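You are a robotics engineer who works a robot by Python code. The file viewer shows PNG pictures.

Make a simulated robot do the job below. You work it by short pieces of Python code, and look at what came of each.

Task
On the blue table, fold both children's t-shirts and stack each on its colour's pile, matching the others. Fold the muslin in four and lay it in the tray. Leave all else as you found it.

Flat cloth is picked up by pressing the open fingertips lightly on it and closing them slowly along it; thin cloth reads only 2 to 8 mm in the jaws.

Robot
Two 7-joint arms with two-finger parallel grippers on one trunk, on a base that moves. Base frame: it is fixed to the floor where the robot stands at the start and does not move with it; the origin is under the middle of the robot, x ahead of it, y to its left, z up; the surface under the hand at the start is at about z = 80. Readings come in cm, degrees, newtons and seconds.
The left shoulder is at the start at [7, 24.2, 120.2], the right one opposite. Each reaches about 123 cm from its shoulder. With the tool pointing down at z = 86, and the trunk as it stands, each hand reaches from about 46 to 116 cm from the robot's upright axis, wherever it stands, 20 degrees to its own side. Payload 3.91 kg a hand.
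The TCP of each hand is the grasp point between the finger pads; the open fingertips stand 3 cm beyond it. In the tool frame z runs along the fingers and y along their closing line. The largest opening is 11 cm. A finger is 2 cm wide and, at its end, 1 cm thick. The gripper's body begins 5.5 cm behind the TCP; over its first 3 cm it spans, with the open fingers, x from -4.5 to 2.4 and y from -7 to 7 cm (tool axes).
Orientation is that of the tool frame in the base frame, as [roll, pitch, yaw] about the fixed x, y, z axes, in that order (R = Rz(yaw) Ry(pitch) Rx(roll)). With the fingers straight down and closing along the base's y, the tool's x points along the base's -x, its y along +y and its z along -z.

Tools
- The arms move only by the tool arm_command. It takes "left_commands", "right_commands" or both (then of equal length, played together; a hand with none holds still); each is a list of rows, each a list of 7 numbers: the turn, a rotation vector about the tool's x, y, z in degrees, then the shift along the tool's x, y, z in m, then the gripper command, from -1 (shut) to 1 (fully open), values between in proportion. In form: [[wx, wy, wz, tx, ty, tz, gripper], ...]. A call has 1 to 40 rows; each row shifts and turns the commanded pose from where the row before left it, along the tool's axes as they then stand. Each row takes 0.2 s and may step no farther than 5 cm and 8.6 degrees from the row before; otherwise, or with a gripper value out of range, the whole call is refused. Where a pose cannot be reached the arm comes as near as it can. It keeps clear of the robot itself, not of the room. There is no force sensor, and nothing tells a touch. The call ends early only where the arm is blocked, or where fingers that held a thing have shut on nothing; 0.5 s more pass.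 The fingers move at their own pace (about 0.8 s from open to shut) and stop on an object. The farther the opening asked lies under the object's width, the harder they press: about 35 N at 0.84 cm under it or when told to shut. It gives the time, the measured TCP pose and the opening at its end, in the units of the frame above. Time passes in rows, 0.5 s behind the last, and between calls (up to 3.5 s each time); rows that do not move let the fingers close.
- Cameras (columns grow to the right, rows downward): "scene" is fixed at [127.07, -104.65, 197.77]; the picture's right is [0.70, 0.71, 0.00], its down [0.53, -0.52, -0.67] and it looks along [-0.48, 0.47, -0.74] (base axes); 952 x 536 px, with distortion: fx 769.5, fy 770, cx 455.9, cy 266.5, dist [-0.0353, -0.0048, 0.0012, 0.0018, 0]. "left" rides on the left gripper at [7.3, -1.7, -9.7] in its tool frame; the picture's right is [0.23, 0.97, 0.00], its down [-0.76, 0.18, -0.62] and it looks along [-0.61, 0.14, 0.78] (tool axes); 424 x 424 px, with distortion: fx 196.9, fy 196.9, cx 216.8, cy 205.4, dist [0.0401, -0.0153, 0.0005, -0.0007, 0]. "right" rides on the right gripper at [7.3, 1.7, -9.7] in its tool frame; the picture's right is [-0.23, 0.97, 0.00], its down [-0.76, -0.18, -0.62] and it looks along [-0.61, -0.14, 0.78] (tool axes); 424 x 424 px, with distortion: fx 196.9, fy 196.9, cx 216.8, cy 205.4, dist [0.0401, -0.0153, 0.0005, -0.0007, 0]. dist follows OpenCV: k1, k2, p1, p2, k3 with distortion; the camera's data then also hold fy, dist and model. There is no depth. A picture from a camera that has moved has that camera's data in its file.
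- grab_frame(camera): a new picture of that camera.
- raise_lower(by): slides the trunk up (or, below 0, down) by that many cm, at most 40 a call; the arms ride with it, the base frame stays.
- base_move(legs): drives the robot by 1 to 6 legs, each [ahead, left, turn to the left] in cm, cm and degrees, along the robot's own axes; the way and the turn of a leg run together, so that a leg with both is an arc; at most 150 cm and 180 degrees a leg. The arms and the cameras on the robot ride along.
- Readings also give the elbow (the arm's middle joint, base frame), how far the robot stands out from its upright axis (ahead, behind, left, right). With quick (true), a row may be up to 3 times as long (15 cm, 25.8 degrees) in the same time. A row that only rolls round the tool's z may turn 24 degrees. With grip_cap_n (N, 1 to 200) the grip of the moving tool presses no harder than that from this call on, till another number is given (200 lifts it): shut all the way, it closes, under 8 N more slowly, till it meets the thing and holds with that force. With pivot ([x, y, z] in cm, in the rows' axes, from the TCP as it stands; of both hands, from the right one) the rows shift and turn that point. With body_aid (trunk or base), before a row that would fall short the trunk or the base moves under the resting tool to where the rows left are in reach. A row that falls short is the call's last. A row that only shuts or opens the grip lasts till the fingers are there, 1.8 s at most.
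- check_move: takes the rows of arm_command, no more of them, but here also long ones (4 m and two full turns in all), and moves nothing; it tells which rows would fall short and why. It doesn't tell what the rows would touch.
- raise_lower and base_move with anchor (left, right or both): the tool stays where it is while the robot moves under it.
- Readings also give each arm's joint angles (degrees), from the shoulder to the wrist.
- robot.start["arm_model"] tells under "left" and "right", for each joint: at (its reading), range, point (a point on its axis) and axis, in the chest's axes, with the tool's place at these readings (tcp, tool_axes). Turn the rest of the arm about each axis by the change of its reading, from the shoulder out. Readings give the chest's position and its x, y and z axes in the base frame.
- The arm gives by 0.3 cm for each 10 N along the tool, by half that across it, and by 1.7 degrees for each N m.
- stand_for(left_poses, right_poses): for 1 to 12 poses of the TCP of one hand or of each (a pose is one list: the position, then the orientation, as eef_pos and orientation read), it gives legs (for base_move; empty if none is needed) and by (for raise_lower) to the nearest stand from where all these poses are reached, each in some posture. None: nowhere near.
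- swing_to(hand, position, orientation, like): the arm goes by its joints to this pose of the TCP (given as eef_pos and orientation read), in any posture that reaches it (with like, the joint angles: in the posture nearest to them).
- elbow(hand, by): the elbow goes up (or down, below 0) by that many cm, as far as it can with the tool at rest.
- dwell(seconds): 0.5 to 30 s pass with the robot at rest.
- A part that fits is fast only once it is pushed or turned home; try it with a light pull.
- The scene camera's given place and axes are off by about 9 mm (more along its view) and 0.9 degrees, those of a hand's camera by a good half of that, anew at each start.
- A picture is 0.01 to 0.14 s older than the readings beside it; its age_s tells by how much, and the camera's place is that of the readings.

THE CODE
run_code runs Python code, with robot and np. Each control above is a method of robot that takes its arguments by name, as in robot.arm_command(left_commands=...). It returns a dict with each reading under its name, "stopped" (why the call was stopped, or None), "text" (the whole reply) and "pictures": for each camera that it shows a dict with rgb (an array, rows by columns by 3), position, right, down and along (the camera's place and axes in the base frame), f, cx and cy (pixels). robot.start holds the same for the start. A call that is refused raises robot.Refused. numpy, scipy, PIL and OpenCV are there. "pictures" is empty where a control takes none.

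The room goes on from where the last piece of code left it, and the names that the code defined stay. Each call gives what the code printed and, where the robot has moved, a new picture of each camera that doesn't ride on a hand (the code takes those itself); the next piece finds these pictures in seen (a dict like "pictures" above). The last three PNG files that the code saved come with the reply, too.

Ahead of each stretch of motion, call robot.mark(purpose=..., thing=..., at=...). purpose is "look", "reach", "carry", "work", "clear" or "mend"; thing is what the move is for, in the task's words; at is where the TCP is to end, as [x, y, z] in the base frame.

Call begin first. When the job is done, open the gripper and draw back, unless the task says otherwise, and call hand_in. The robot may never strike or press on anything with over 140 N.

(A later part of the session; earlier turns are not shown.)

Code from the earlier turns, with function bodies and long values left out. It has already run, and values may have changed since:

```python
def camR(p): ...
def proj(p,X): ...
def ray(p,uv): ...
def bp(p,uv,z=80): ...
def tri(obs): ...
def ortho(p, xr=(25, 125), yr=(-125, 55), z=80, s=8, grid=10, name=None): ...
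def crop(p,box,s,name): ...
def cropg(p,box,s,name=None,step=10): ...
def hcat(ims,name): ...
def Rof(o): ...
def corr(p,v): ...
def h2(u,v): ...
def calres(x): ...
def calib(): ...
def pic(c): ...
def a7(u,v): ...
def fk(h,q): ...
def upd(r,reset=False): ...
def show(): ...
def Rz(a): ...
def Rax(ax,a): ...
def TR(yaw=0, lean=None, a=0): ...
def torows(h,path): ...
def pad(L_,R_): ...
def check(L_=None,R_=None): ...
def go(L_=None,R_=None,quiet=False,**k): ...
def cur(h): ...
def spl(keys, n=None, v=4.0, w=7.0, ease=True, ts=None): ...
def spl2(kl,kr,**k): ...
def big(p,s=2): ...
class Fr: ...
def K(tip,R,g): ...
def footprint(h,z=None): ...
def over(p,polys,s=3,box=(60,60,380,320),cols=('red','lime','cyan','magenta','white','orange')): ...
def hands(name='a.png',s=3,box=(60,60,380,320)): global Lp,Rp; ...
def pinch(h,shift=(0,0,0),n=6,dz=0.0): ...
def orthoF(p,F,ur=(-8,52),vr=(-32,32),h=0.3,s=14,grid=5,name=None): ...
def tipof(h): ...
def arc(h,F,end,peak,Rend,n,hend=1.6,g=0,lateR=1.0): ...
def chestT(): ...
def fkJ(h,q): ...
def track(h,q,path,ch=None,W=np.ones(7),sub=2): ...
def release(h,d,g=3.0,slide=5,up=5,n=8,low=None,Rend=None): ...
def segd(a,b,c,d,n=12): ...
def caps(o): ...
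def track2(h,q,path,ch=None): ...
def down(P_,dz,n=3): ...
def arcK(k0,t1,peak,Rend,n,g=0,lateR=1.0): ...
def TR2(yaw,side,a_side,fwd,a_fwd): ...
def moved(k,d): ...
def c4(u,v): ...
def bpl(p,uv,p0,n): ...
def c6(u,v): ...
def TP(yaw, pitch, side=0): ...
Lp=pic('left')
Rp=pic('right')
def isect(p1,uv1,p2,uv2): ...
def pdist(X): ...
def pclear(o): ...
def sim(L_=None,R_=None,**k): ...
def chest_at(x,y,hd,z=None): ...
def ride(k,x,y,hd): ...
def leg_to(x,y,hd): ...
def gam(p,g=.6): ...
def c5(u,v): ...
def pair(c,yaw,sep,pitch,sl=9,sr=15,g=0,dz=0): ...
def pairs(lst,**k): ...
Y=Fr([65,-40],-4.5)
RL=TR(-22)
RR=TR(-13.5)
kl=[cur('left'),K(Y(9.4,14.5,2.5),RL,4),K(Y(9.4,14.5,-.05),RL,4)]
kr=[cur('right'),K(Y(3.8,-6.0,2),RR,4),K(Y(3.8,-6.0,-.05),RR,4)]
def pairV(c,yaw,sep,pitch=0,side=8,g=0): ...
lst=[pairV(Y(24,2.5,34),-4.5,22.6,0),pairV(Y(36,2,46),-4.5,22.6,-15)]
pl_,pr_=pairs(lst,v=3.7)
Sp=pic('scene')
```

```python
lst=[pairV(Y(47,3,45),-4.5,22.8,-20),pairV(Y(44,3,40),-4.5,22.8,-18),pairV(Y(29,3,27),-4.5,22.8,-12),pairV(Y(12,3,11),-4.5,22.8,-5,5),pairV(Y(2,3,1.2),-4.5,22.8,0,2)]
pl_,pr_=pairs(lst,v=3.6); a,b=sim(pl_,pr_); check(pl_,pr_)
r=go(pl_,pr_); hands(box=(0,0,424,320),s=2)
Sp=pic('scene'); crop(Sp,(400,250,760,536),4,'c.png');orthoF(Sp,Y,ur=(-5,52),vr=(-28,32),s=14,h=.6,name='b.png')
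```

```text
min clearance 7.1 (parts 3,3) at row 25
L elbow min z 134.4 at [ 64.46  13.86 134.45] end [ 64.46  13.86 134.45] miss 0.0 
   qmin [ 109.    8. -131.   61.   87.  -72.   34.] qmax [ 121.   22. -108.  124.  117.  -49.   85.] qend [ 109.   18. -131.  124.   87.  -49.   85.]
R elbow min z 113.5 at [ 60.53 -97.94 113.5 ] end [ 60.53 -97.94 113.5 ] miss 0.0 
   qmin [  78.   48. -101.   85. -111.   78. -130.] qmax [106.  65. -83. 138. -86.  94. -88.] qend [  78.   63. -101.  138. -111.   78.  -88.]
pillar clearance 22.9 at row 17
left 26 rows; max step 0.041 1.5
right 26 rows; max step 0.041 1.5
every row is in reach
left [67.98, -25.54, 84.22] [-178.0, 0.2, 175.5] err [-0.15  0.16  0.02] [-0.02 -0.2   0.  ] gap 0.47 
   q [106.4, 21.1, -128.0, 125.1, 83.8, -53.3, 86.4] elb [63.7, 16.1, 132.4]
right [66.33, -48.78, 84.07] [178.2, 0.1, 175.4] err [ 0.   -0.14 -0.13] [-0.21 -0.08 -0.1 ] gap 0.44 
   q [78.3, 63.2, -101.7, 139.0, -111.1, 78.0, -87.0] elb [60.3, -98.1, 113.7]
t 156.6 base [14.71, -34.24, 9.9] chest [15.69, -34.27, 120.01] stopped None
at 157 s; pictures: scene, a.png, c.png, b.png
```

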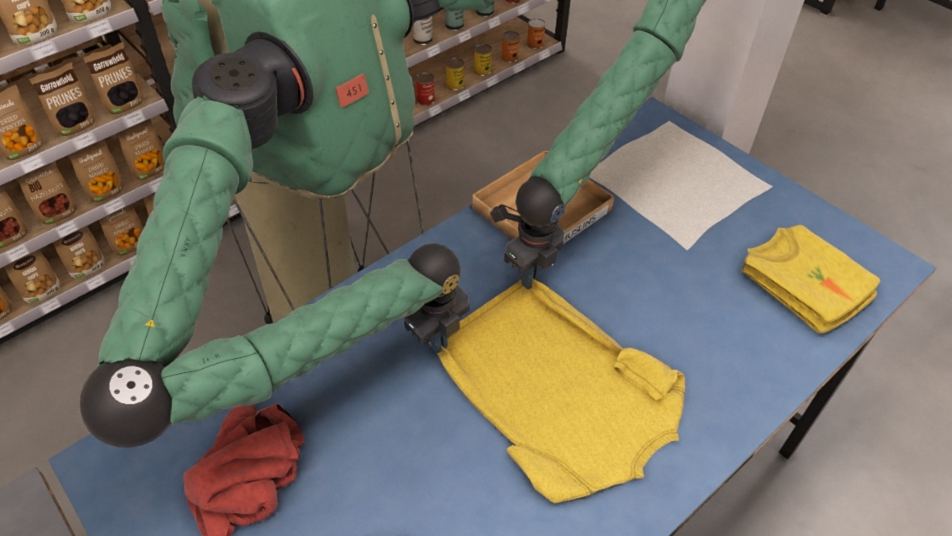

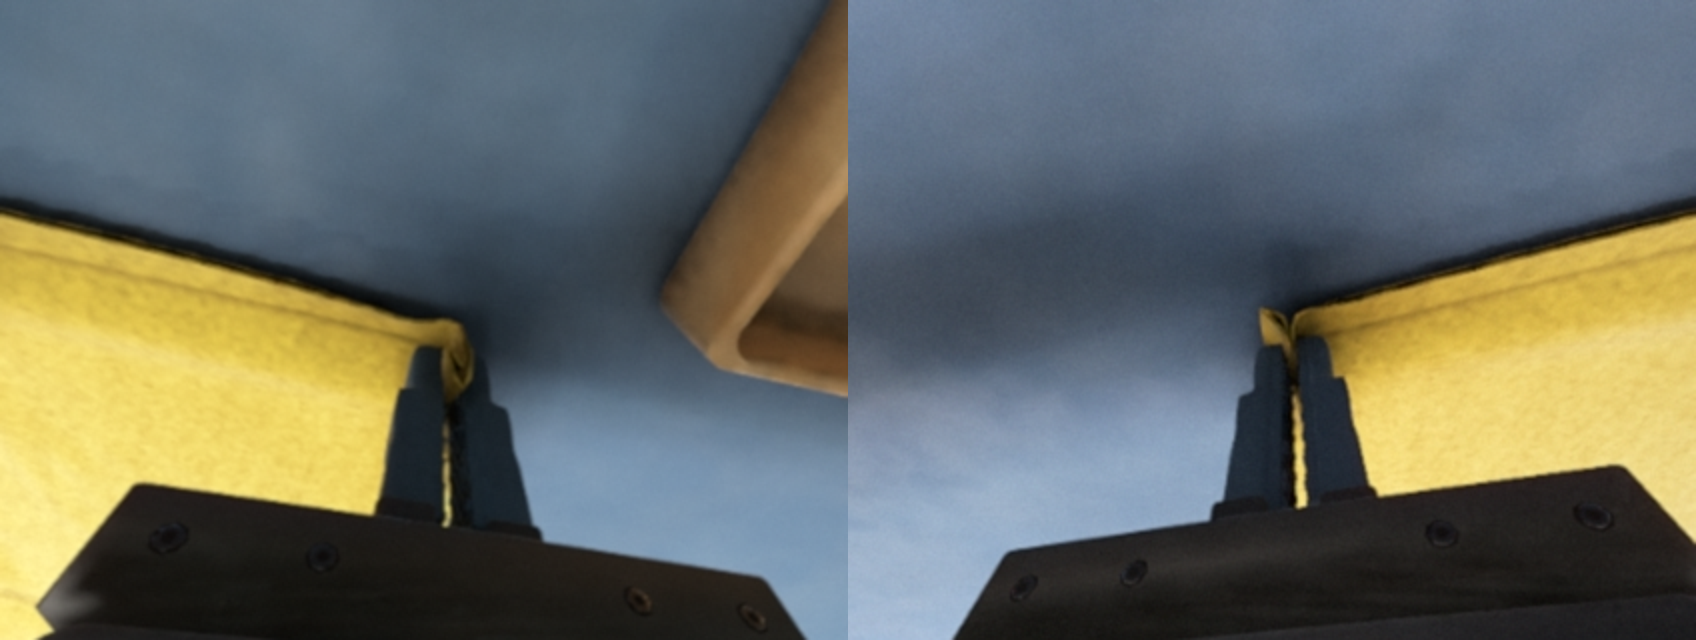

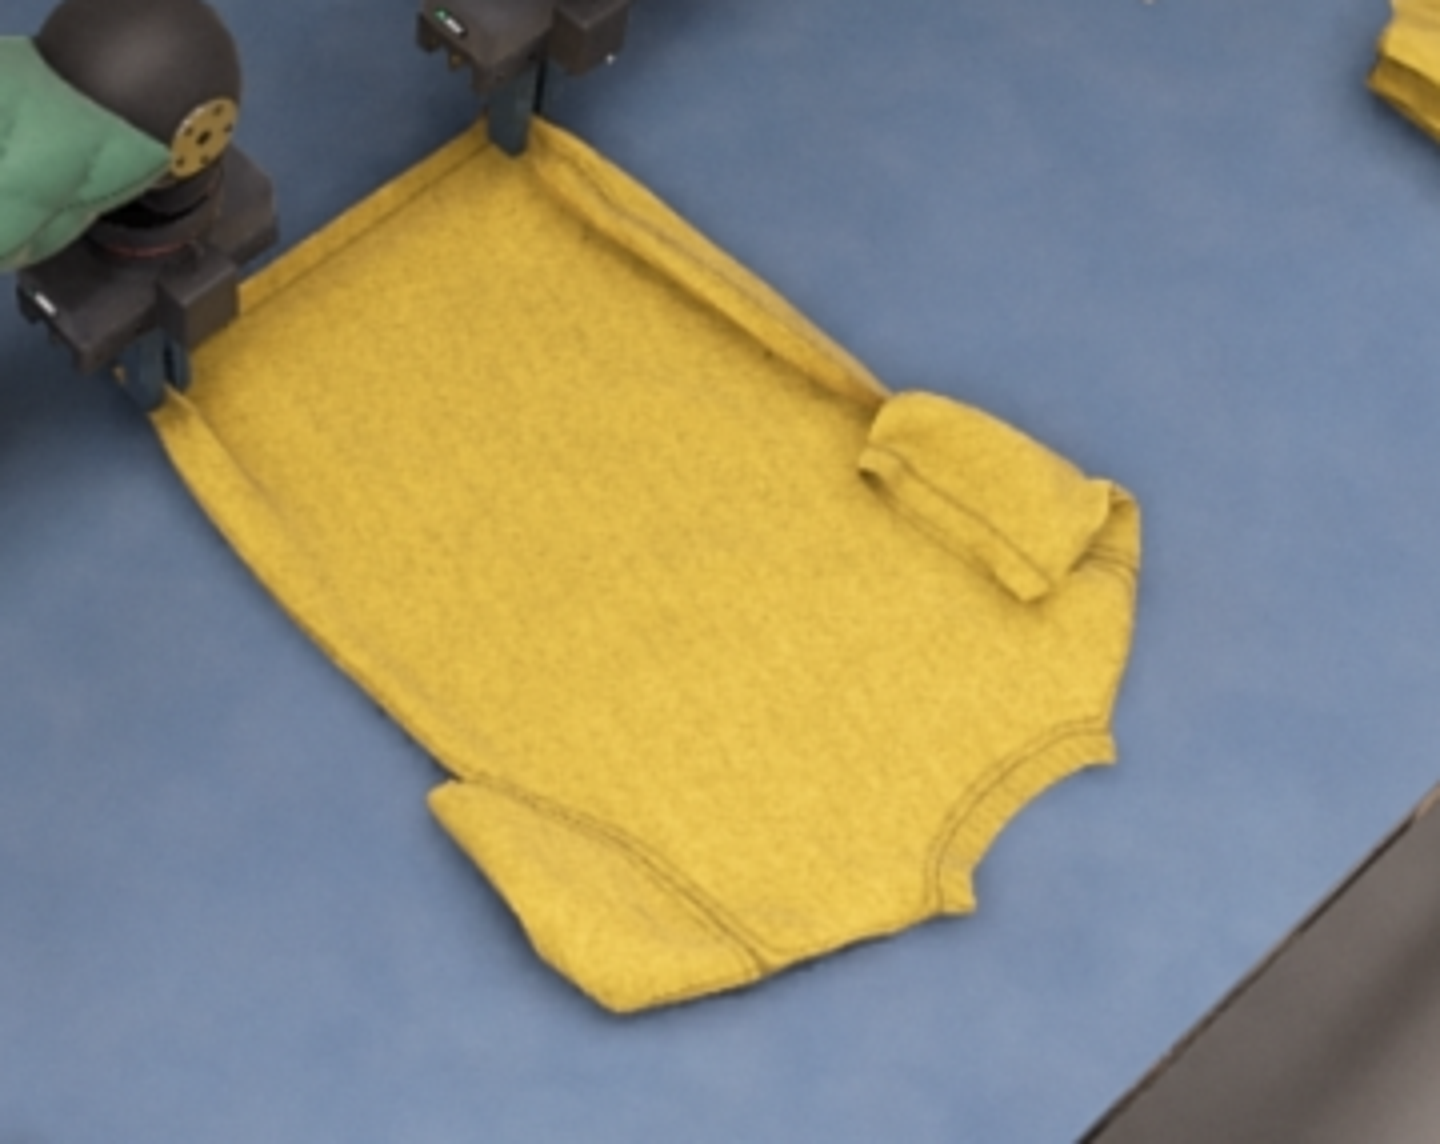

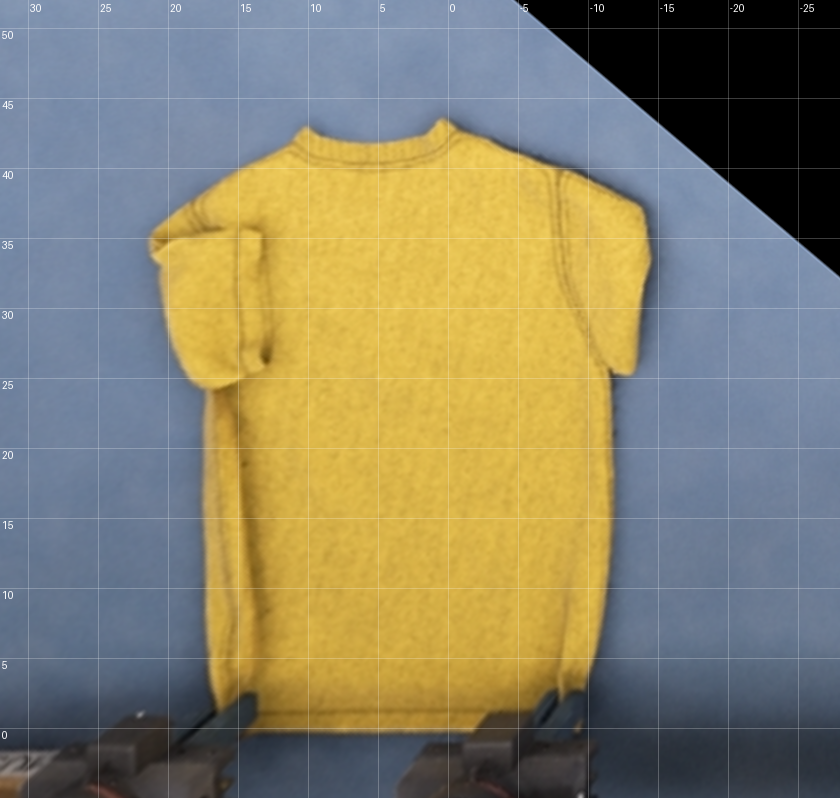

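```python
Z=Fr(Y(0,4.0)[:2],-2.8)     # origin at the hem's middle, u toward the collar
print(Z.inv(Y(43.2,5.3)),Z.inv(Y(25,-11.6)),Z.inv(Y(34,-14.3)),Z.inv(tipof('right')))
Rd=TR(Z.a)
p,R,g=cur('left'); t=tipof('left')
pl_=[K(t+[0,0,-.5]+Y.v*.9,R,2.2),K(t+[0,0,-.7]+Y.v*1.8,R,4),K(t+[0,0,-.7]+Y.v*2.6,R,5.6)]
pl_+=spl([pl_[-1],K(t+[0,0,5]+Y.v*2.6+Y.u*1,R,5),K(Z(22,4,9),Rd,4),K(Z(33.5,-16.8,5),Rd,3.6),K(Z(34,-17.0,2.6),Rd,3.6)])
a,b=sim(pl_); check(pl_)
robot.mark(purpose='reach',thing='yellow t-shirt (right sleeve)',at=list(pl_[-1][0]))
r=go(pl_); hands()
hcat([over(Lp,footprint('left',80.5)+footprint('left')),over(Rp,[])],'a.png')
Sp=pic('scene'); orthoF(Sp,Z,ur=(-5,50),vr=(-28,28),s=14,h=.6,name='b.png')
```

```text
[43.22  0.02] [ 24.53 -16.33] [ 33.44 -19.3 ] [  1.63 -12.45]
min clearance 8.0 (parts 3,3) at row 0
L elbow min z 121.7 at [ 70.88 -16.56 121.74] end [ 70.88 -16.56 121.74] miss 0.0 
   qmin [  94.  -15. -129.   58.   84.  -69.   56.] qmax [ 110.   24. -116.  125.  109.  -53.   84.] qend [  94.  -15. -117.   58.  109.  -69.   56.]
R elbow min z 113.7 at [ 60.38 -97.88 113.73] end [ 60.38 -97.88 113.73] miss 0.0 
   qmin [  78.   63. -102.  138. -110.   77.  -88.] qmax [  78.   63. -102.  138. -110.   77.  -88.] qend [  78.   63. -102.  138. -110.   77.  -88.]
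pillar clearance 20.2 at row 5
left 20 rows; max step 0.048 0.5
every row is in reach
left [98.23, -54.61, 85.6] [179.8, -0.1, 177.2] err [-0.21  0.04  0.  ] [ 0.2   0.09 -0.  ] gap 3.72 
   q [94.1, -12.8, -115.5, 62.1, 106.3, -68.7, 58.1] elb [71.2, -15.0, 122.5]
right [66.33, -48.82, 84.12] [178.2, 0.1, 175.3] err [ 0.   -0.18 -0.08] [-0.21 -0.08 -0.2 ] gap 0.44 
   q [78.2, 62.8, -101.7, 139.1, -111.4, 78.2, -86.5] elb [60.6, -97.9, 113.9]
t 161.2 base [14.71, -34.24, 9.9] chest [15.86, -34.58, 120.26] stopped None
at 161 s; pictures: scene, a.png, b.png
```

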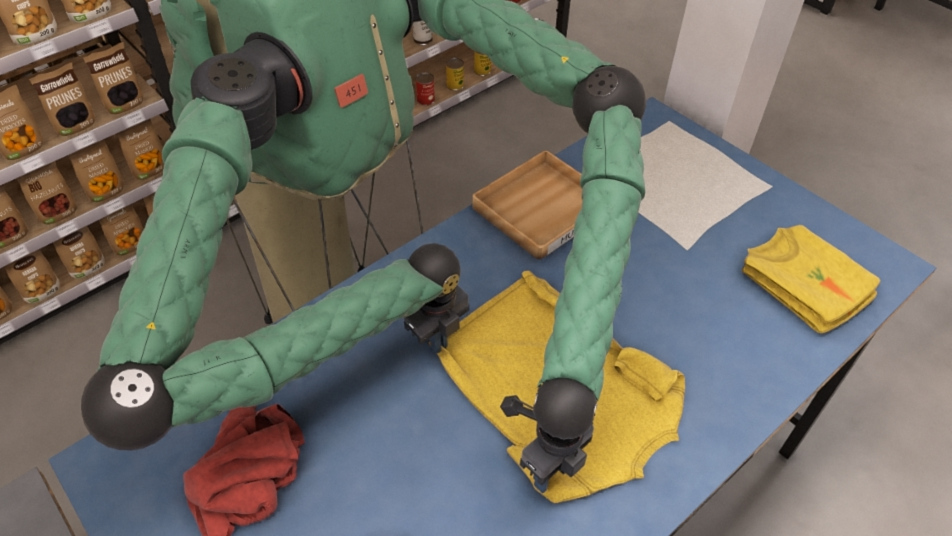

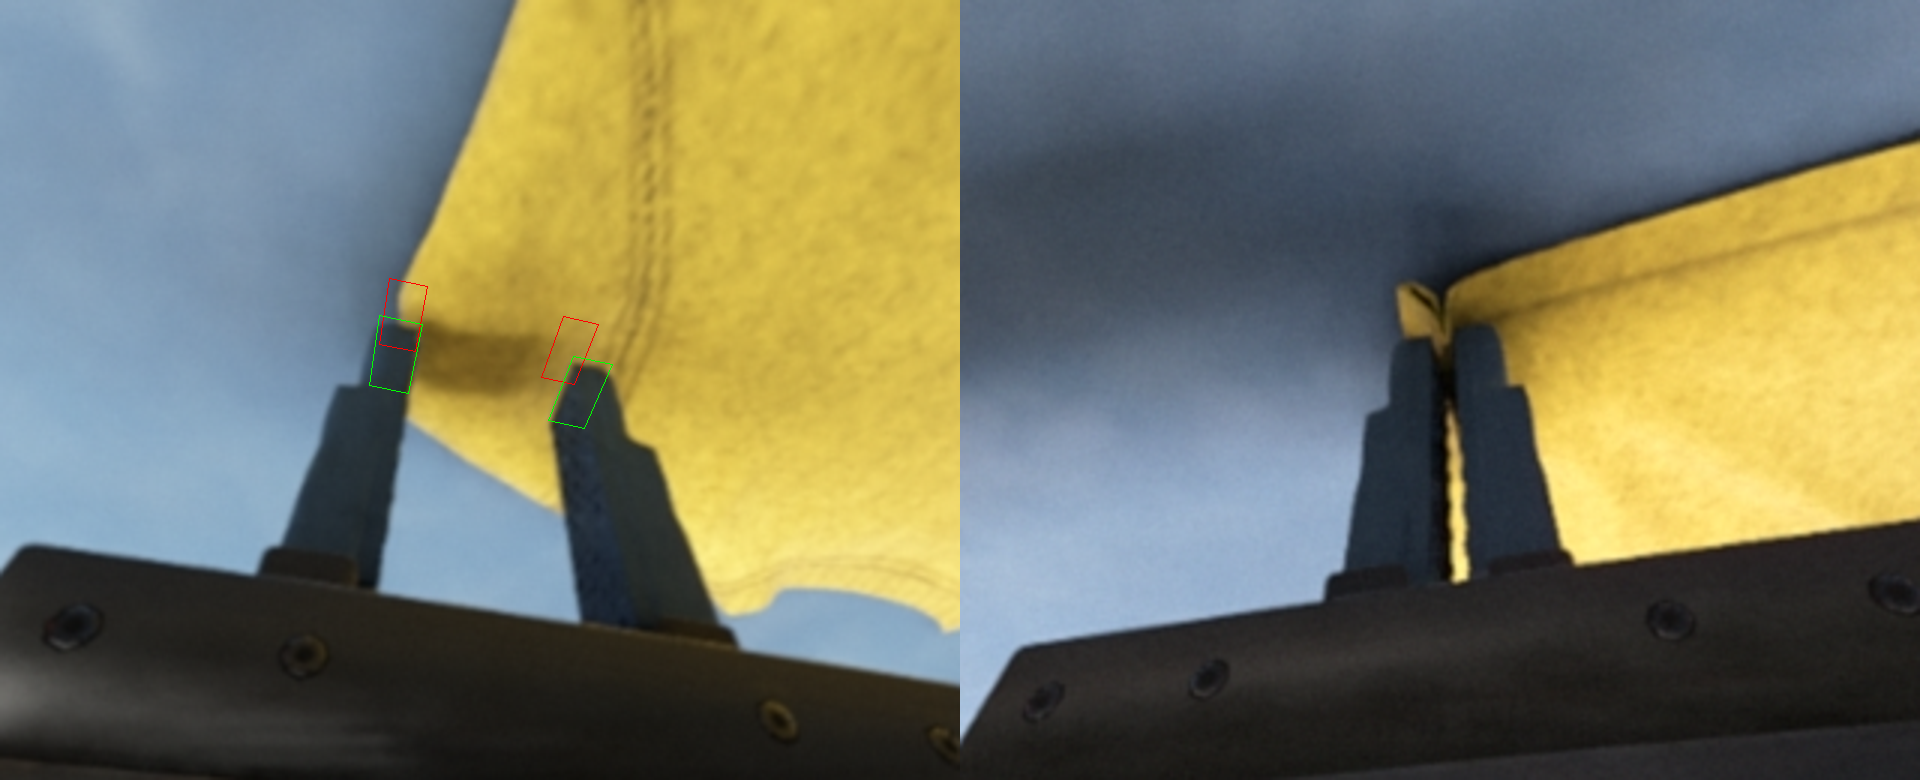

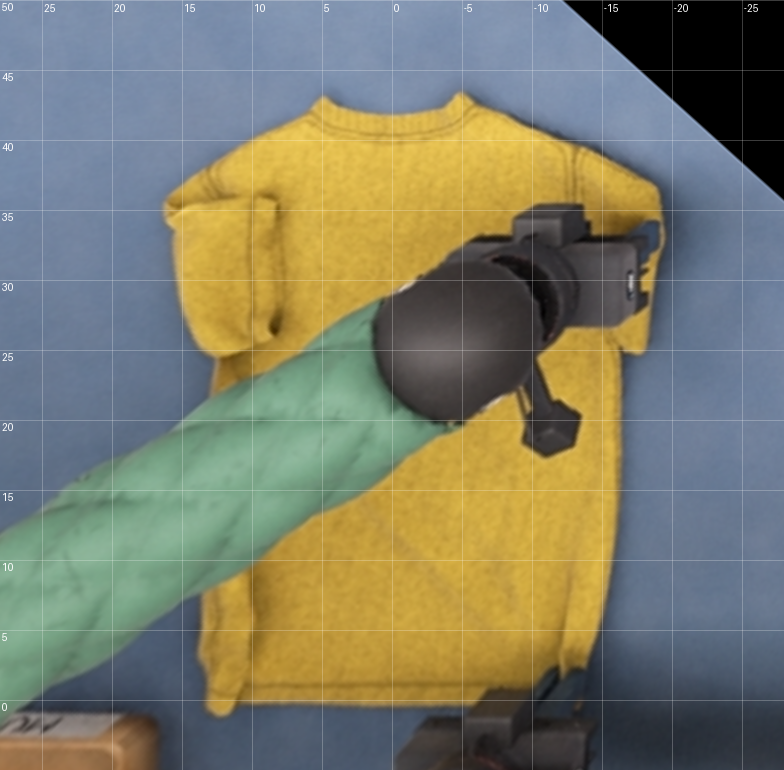

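```python
r=go(spl([cur('left'),K(Z(34.3,-16.7,0.0),Rd,3.6)],v=1.0))
r=go(pinch('left',1.6*Z.v,n=5)); hands()
print(Z.inv(tipof('left')),Z.inv(tipof('right')))
pl_=arcK(cur('left'),Z(34.3,-4.7,2.4),4.2,TR(Z.a,Z.v,38),12)
pr_=arcK(cur('right'),Z(1.4,-5.5,2.1),2.0,TR(Z.a,Z.v,45),12)
a,b=sim(pl_,pr_); check(pl_,pr_)
```

```text
left [98.61, -54.32, 83.27] [-180.0, 0.0, 177.1] err [-0.15  0.05  0.27] [-0.   0.  -0.1] gap 3.44 
   q [92.1, -13.0, -115.8, 60.5, 105.2, -68.0, 57.3] elb [71.2, -15.2, 120.6]
right [66.31, -48.81, 84.07] [178.2, 0.1, 175.4] err [-0.02 -0.17 -0.13] [-0.21 -0.08 -0.1 ] gap 0.44 
   q [78.1, 62.8, -101.8, 139.0, -111.5, 78.1, -86.6] elb [60.6, -97.9, 113.8]
t 162.4 base [14.71, -34.24, 9.9] chest [15.77, -34.57, 120.27] stopped None
left [98.65, -52.76, 83.28] [180.0, 0.2, 176.9] err [-0.19  0.01  0.28] [-0.01 -0.2  -0.3 ] gap 0.49 
   q [93.1, -11.6, -116.6, 62.5, 105.6, -67.0, 57.3] elb [71.3, -13.9, 121.3]
right [66.33, -48.81, 84.07] [178.2, 0.1, 175.4] err [ 0.   -0.17 -0.13] [-0.21 -0.08 -0.1 ] gap 0.44 
   q [78.3, 62.9, -101.7, 139.0, -111.2, 78.3, -86.6] elb [60.6, -97.9, 113.7]
t 164.1 base [14.71, -34.24, 9.9] chest [15.78, -34.57, 120.06] stopped None
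[ 34.3 -15.1] [  1.63 -12.45]
min clearance 13.1 (parts 1,1) at row 11
L elbow min z 111.7 at [ 68.08   7.79 111.71] end [ 68.08   7.79 111.71] miss 0.0 
   qmin [  82.  -12. -116.   60.  106.  -67.   36.] qmax [  92.   12. -100.   75.  116.  -50.   55.] qend [  82.   12. -100.   74.  116.  -50.   36.]
R elbow min z 113.6 at [ 61.35 -97.4  113.61] end [ 78.94 -66.41 124.82] miss 0.0 
   qmin [  79.   23. -127.  123. -110.   79.  -87.] qmax [  98.   62. -102.  138.  -86.  100.  -70.] qend [  98.   23. -127.  123.  -86.  100.  -70.]
pillar clearance 30.7 at row 11
left 12 rows; max step 0.025 5.0
right 12 rows; max step 0.017 6.2
every row is in reach
at 164 s; pictures: scene, a.png
```

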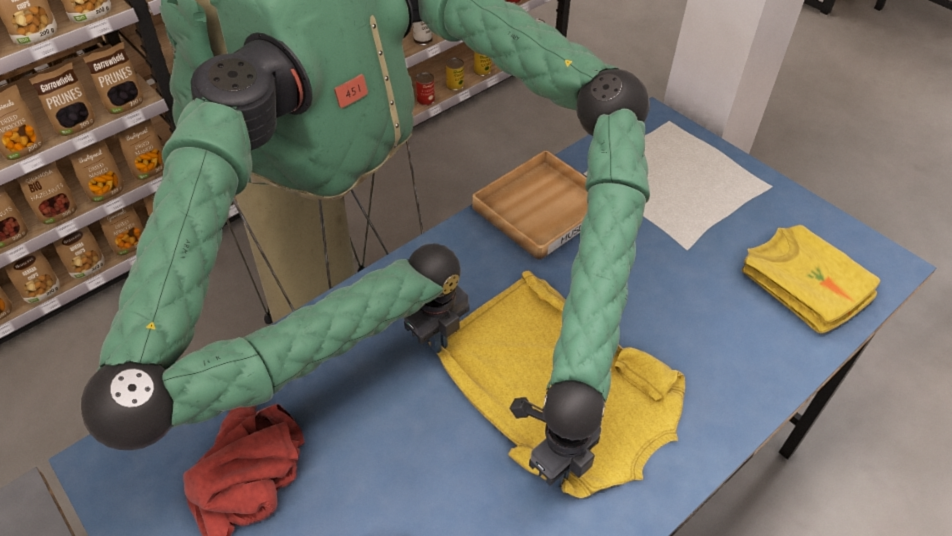

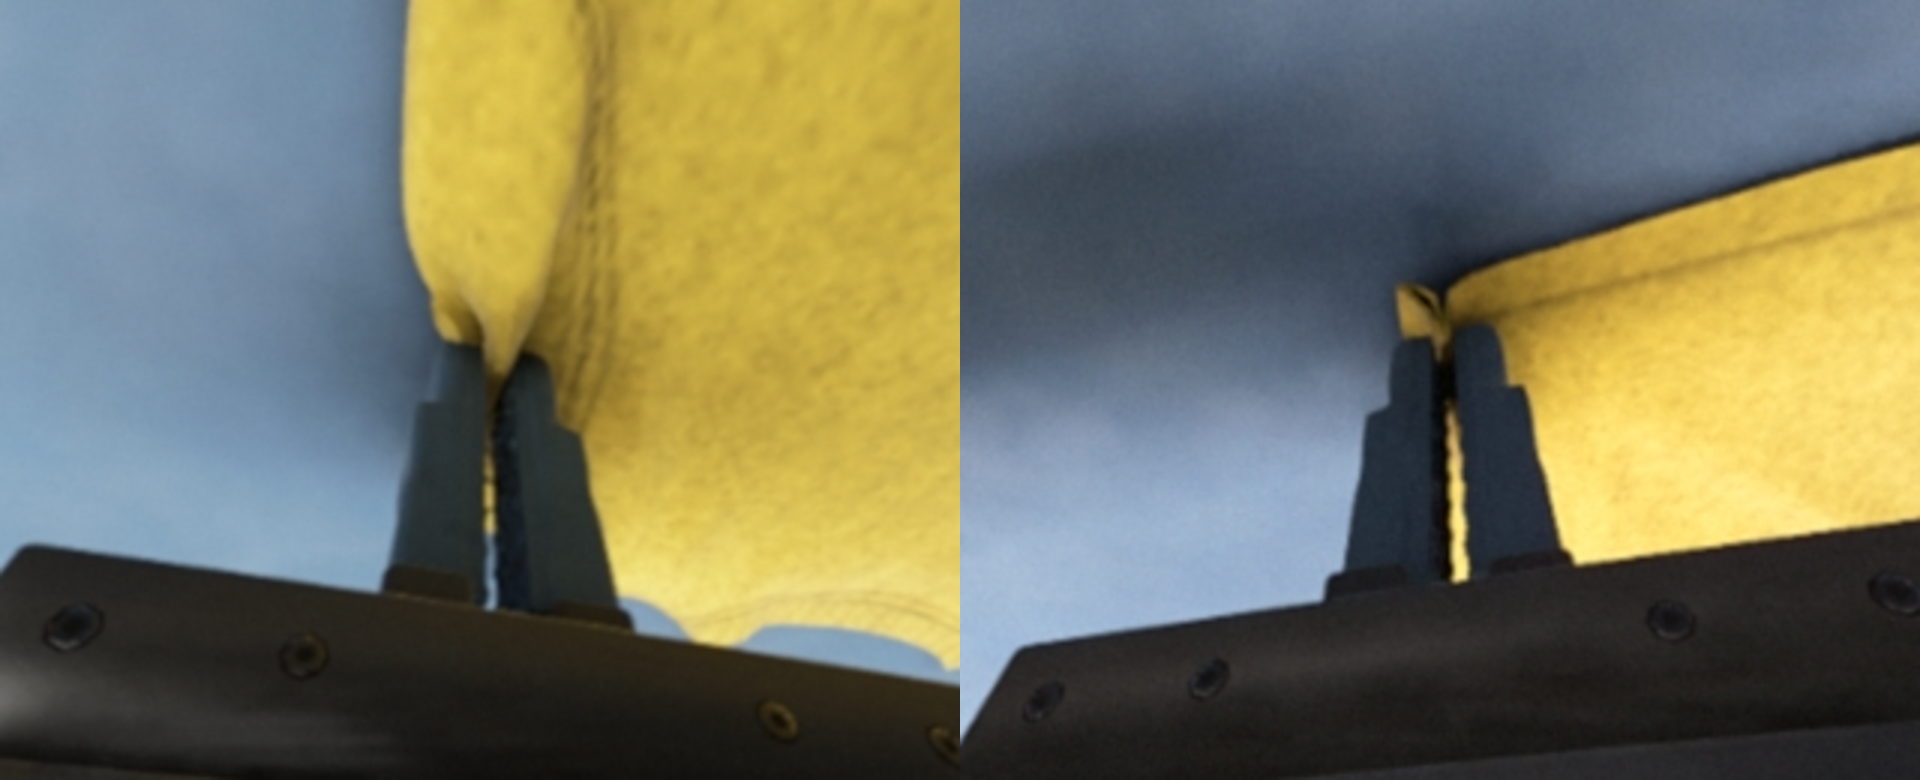

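```python
robot.mark(purpose='work',thing='yellow t-shirt (fold the right side in)',at=list(pl_[-1][0]))
r=go(pl_,pr_); hands(box=(0,0,424,320),s=2)
Sp=pic('scene'); orthoF(Sp,Z,ur=(-5,50),vr=(-28,28),s=14,h=.6,name='b.png')
```

```text
left [99.24, -40.43, 84.76] [-142.1, 0.2, 177.1] err [-0.19  0.11 -0.  ] [ 0.09 -0.2  -0.1 ] gap 0.46 
   q [82.8, 13.2, -100.6, 77.3, 114.9, -48.5, 37.9] elb [67.9, 8.8, 112.7]
right [66.57, -39.59, 84.06] [-134.9, 0.1, 177.2] err [ 0.02 -0.13 -0.16] [-0.1  -0.09 -0.  ] gap 0.44 
   q [94.5, 25.7, -122.7, 124.4, -88.2, 104.5, -67.7] elb [78.7, -68.4, 122.0]
t 167.1 base [14.71, -34.24, 9.9] chest [15.96, -34.09, 119.97] stopped None
at 167 s; pictures: scene, a.png, b.png
```

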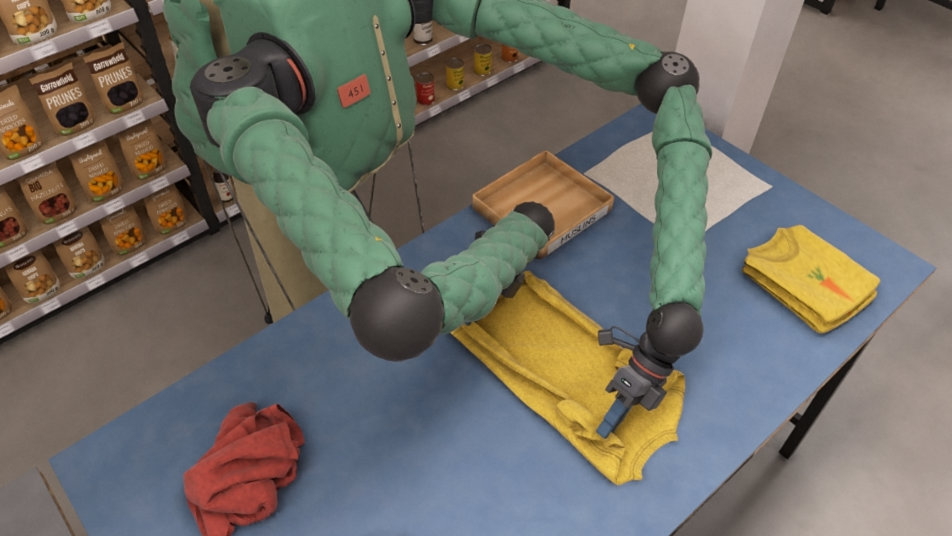

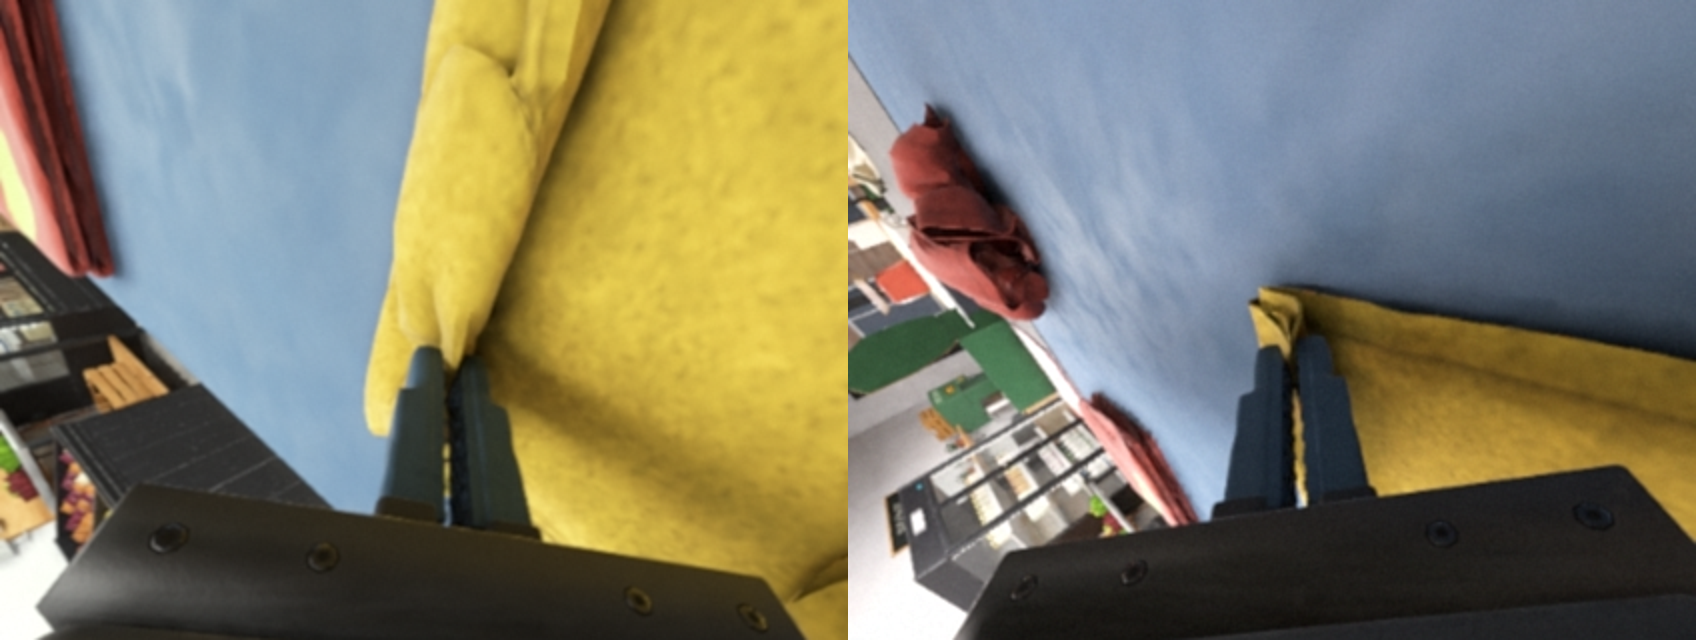

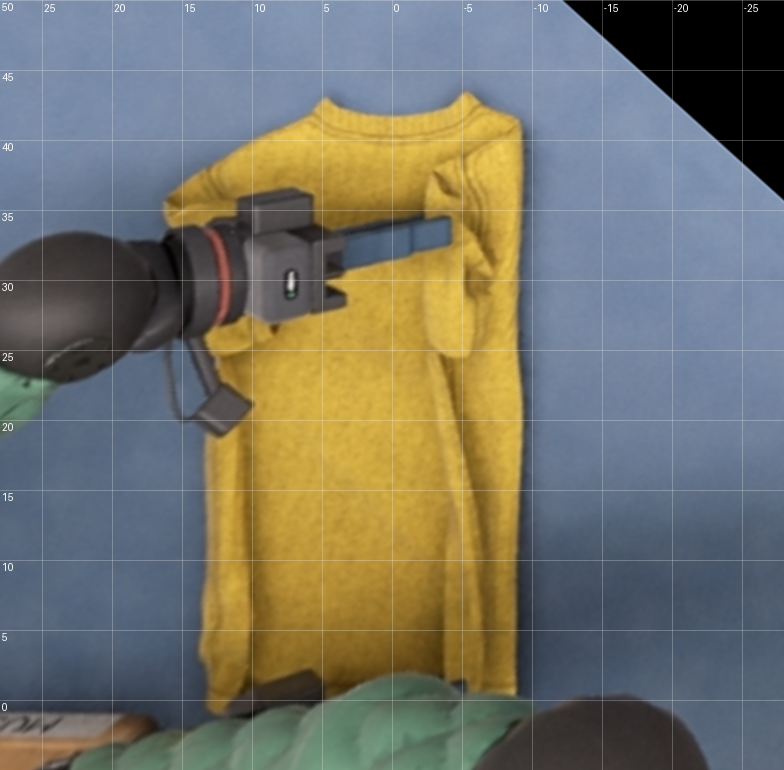

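```python
pl_=release('left',Z.v,g=3.0,low=2.0,slide=6,Rend=TR(Z.a,Z.v,15)); pr_=release('right',Z.v,g=2.6,low=1.7,slide=5,Rend=TR(Z.a,Z.v,22))
a,b=sim(pl_,pr_); check(pl_,pr_)
robot.mark(purpose='clear',thing='yellow t-shirt (let go of the right side)',at=list(pl_[-1][0]))
r=go(pl_,pr_); hands(box=(0,0,424,320),s=2)
Sp=pic('scene'); hcat([orthoF(p,Z,ur=(-5,50),vr=(-15,22),s=16,h=.8) for p in (Sp,Lp,Rp)],'b.png')
```

```text
min clearance 12.7 (parts 1,1) at row 4
L elbow min z 111.6 at [ 68.45   7.71 111.59] end [ 69.17   7.32 122.97] miss 0.0 
   qmin [  82.   11. -109.   74.  109.  -62.   34.] qmax [  95.   16. -100.   78.  116.  -49.   48.] qend [  95.   11. -109.   78.  109.  -62.   48.]
R elbow min z 124.7 at [ 78.99 -66.7  124.73] end [ 77.43 -71.82 127.43] miss 0.0 
   qmin [  98.   20. -127.  121.  -89.   88.  -71.] qmax [ 101.   30. -117.  128.  -84.  100.  -69.] qend [ 101.   30. -117.  128.  -89.   88.  -71.]
pillar clearance 26.9 at row 5
left 11 rows; max step 0.033 5.1
right 11 rows; max step 0.03 4.8
every row is in reach
left [99.62, -34.32, 90.56] [-165.2, -0.2, 177.3] err [-0.11  0.11  0.02] [0.21 0.19 0.1 ] gap 2.96 
   q [95.7, 11.9, -109.7, 79.9, 108.7, -61.1, 49.0] elb [68.6, 7.9, 124.1]
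right [66.82, -34.14, 90.0] [-158.0, 0.2, 177.2] err [ 0.01 -0.06 -0.1 ] [-0.01 -0.2  -0.  ] gap 2.62 
   q [98.3, 30.6, -113.9, 129.3, -90.0, 91.1, -69.7] elb [77.3, -72.7, 125.5]
t 169.7 base [14.71, -34.24, 9.9] chest [15.95, -34.08, 119.97] stopped None
at 170 s; pictures: scene, a.png, b.png
```

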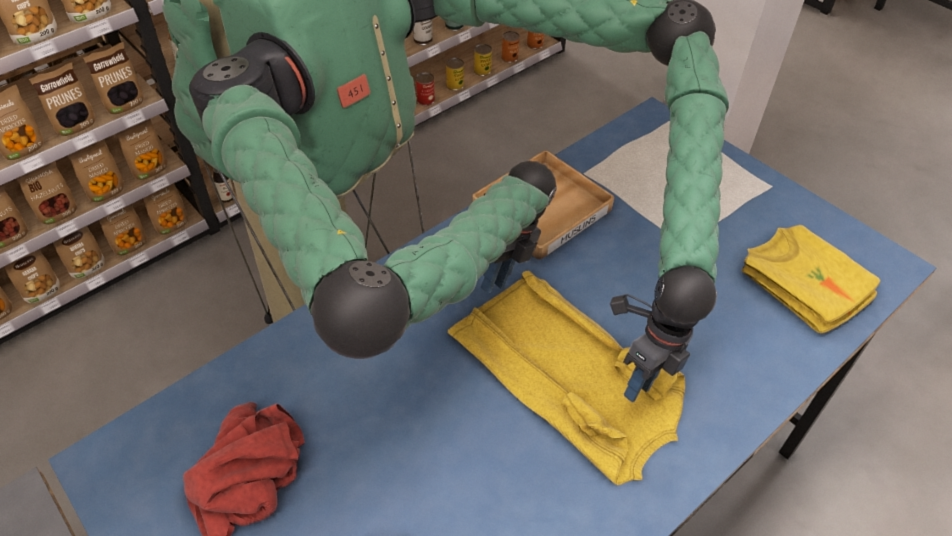

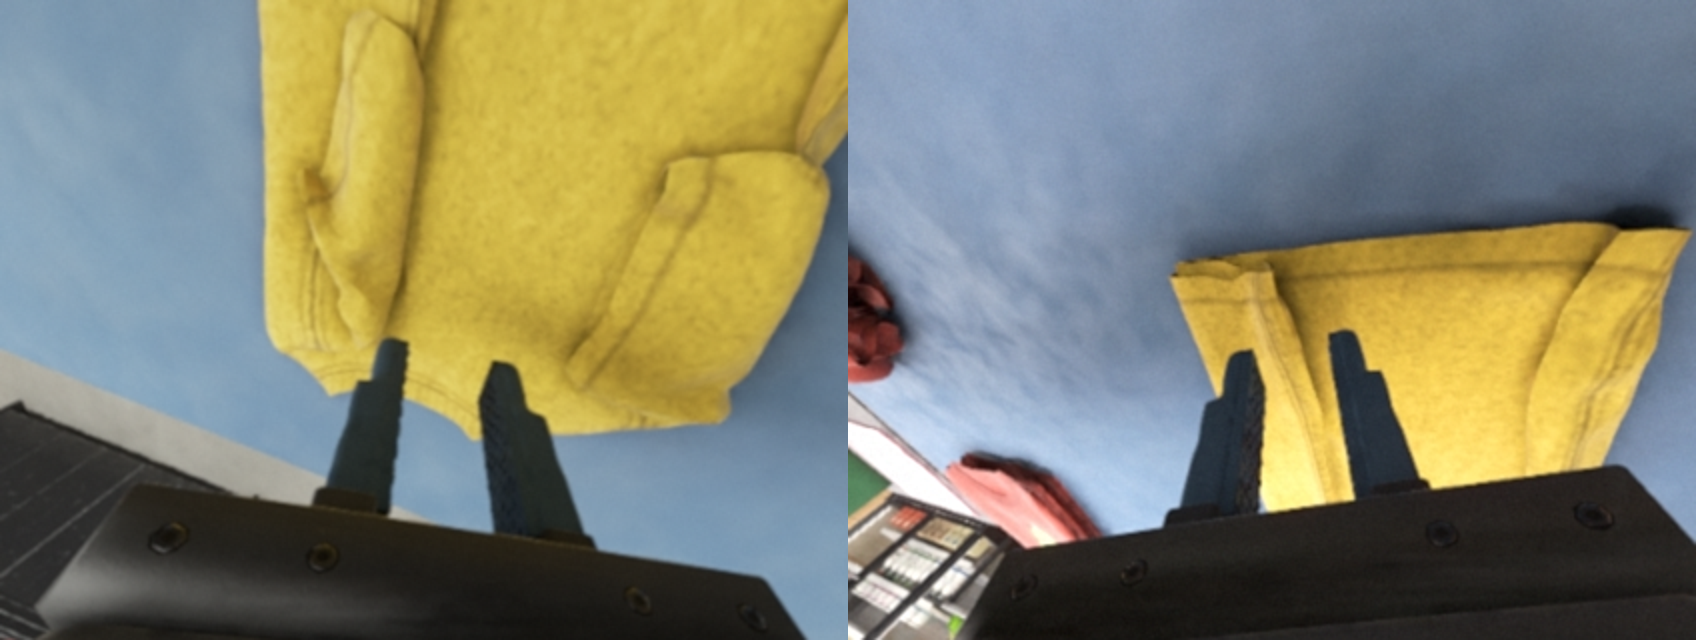

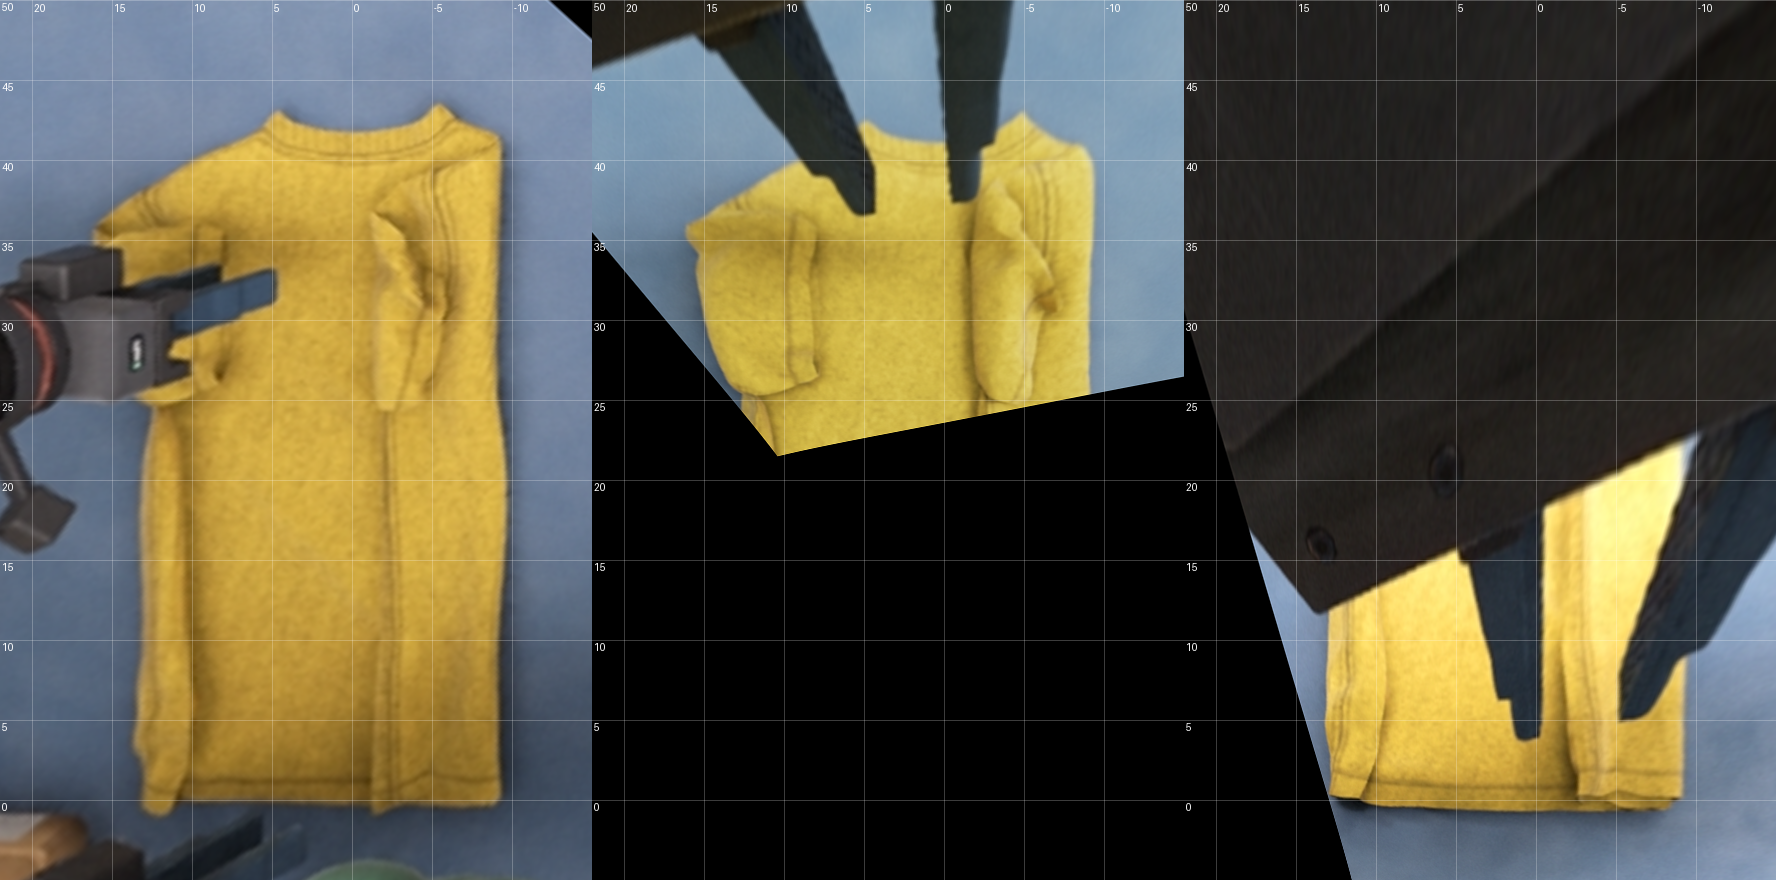

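```python
kl=[cur('left'),K(Z(30,16,10),TR(Z.a,Z.v,10),3.5),K(Z(14,20,9),TR(Z.a,Z.v,5),4.4),K(Z(1.6,11.4,4),Rd,4.4)]
kr=[cur('right'),K(Z(8,-5,9),Rd,3),K(Z(25,-3,8),Rd,3.6),K(Z(33,9.3,3.5),Rd,3.8)]
pl_,pr_=spl2(kl,kr); a,b=sim(pl_,pr_); check(pl_,pr_)
robot.mark(purpose='reach',thing='yellow t-shirt (left hem edge and left sleeve)',at=list(pl_[-1][0]))
r=go(pl_,pr_); hands()
hcat([over(Lp,footprint('left',80.5)+footprint('left')),over(Rp,footprint('right',80.5)+footprint('right'))],'a.png')
```

```text
min clearance 8.3 (parts 3,3) at row 7
L elbow min z 123.2 at [ 68.95   7.95 123.22] end [ 63.    18.81 130.32] miss 0.0 
   qmin [  95.   12. -122.   78.   85.  -64.   46.] qmax [ 106.   33. -110.  126.  109.  -61.   86.] qend [ 104.   24. -122.  126.   85.  -61.   86.]
R elbow min z 120.2 at [ 78.03 -71.48 120.22] end [ 78.03 -71.48 120.22] miss 0.0 
   qmin [  92.   30. -114.   89.  -96.   73. -108.] qmax [  99.   51. -108.  132.  -88.   90.  -72.] qend [  92.   30. -108.   89.  -88.   73. -108.]
pillar clearance 13.7 at row 9
left 15 rows; max step 0.044 1.3
right 15 rows; max step 0.042 6.4
every row is in reach
left [67.24, -24.54, 87.04] [179.8, 0.2, 177.2] err [-0.23  0.16  0.04] [ 0.19 -0.21  0.  ] gap 4.37 
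   q [104.1, 24.9, -121.9, 127.3, 83.8, -62.1, 87.8] elb [62.4, 19.1, 130.6]
right [98.71, -28.52, 86.44] [-179.9, 0.0, 177.3] err [-0.02 -0.18 -0.06] [-0.1  0.   0.1] gap 3.63 
   q [91.9, 30.3, -107.7, 90.7, -89.0, 73.0, -107.2] elb [77.7, -72.3, 120.7]
t 173.1 base [14.71, -34.24, 9.9] chest [15.9, -34.02, 120.11] stopped None
at 173 s; pictures: scene, a.png
```

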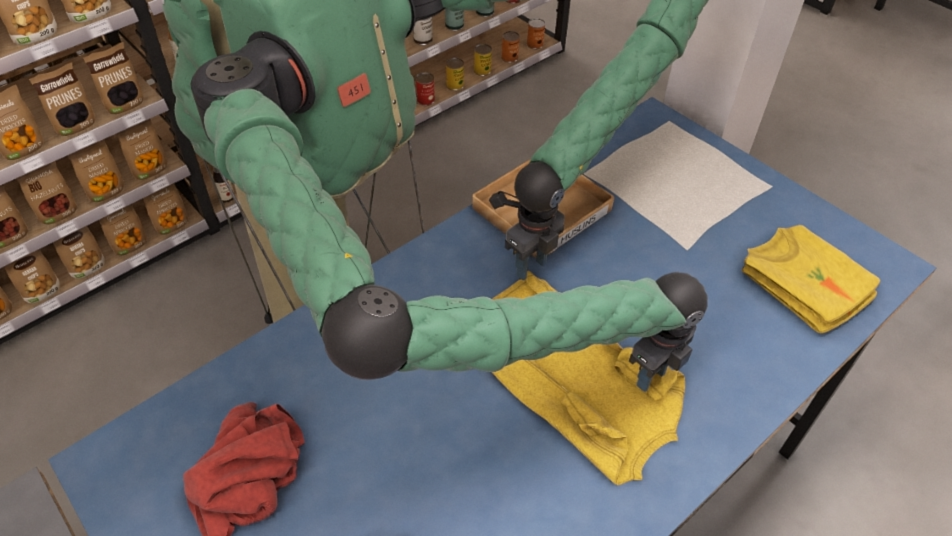

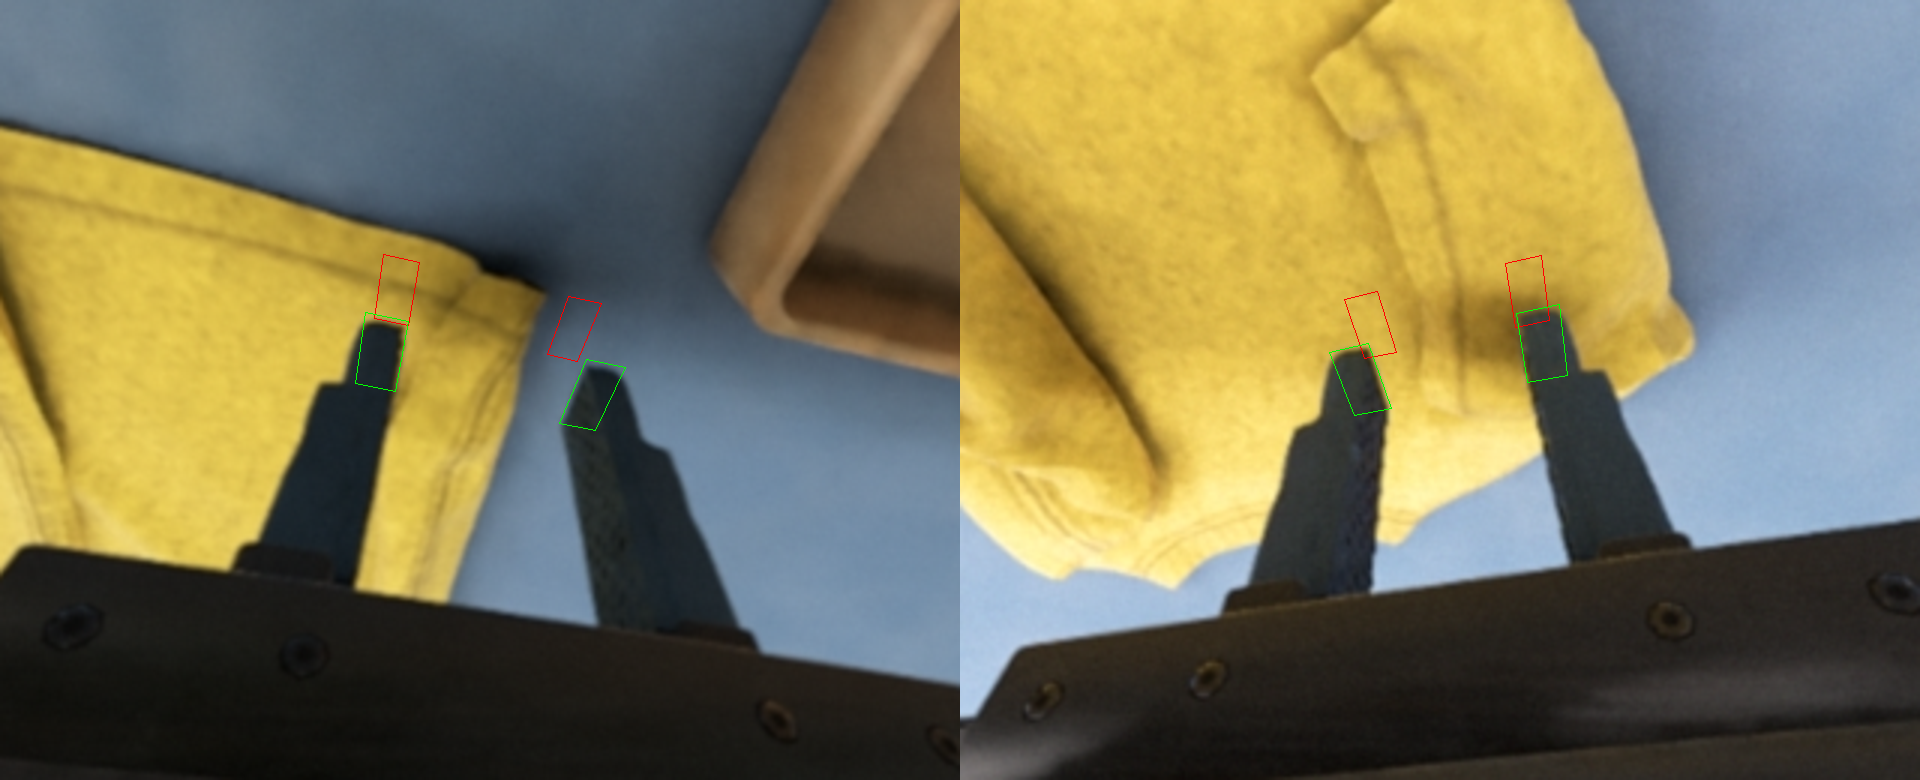

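```python
pl_,pr_=spl2([cur('left'),K(Z(2.2,11.3,.42),Rd,4.4)],[cur('right'),K(Z(33.3,9.5,.42),Rd,3.8)],v=1.2)
r=go(pl_,pr_)
r=go(pinch('left',-.3*Z.v,n=5),pinch('right',1.7*Z.v,n=5)); hands()
print(Z.inv(tipof('left')),Z.inv(tipof('right')))
```

```text
left [67.93, -24.58, 83.42] [180.0, 0.0, 177.3] err [-0.13  0.25  0.  ] [-0.  -0.   0.1] gap 4.37 
   q [101.4, 23.9, -123.6, 125.1, 81.0, -60.5, 87.9] elb [63.3, 18.4, 128.2]
right [99.03, -28.26, 83.46] [-180.0, 0.0, 177.3] err [-0.01 -0.11  0.04] [-0.   0.   0.1] gap 3.63 
   q [90.0, 29.5, -108.2, 89.1, -90.3, 71.5, -107.6] elb [77.9, -71.6, 119.0]
t 174.5 base [14.71, -34.24, 9.9] chest [15.9, -34.01, 120.06] stopped None
left [67.91, -24.87, 83.47] [180.0, -0.2, 177.3] err [-0.14  0.26  0.05] [0.01 0.2  0.1 ] gap 0.38 
   q [101.3, 23.6, -123.4, 124.9, 81.4, -60.6, 87.8] elb [63.5, 18.2, 128.1]
right [99.08, -26.6, 83.46] [-180.0, 0.0, 177.3] err [-0.04 -0.15  0.04] [-0.   0.   0.1] gap 0.49 
   q [89.8, 27.9, -107.8, 87.9, -90.1, 71.8, -107.1] elb [78.3, -70.1, 118.8]
t 176.2 base [14.71, -34.24, 9.9] chest [15.9, -34.0, 120.06] stopped None
[ 2.2 11. ] [33.3 11.2]
at 176 s; pictures: scene, a.png
```

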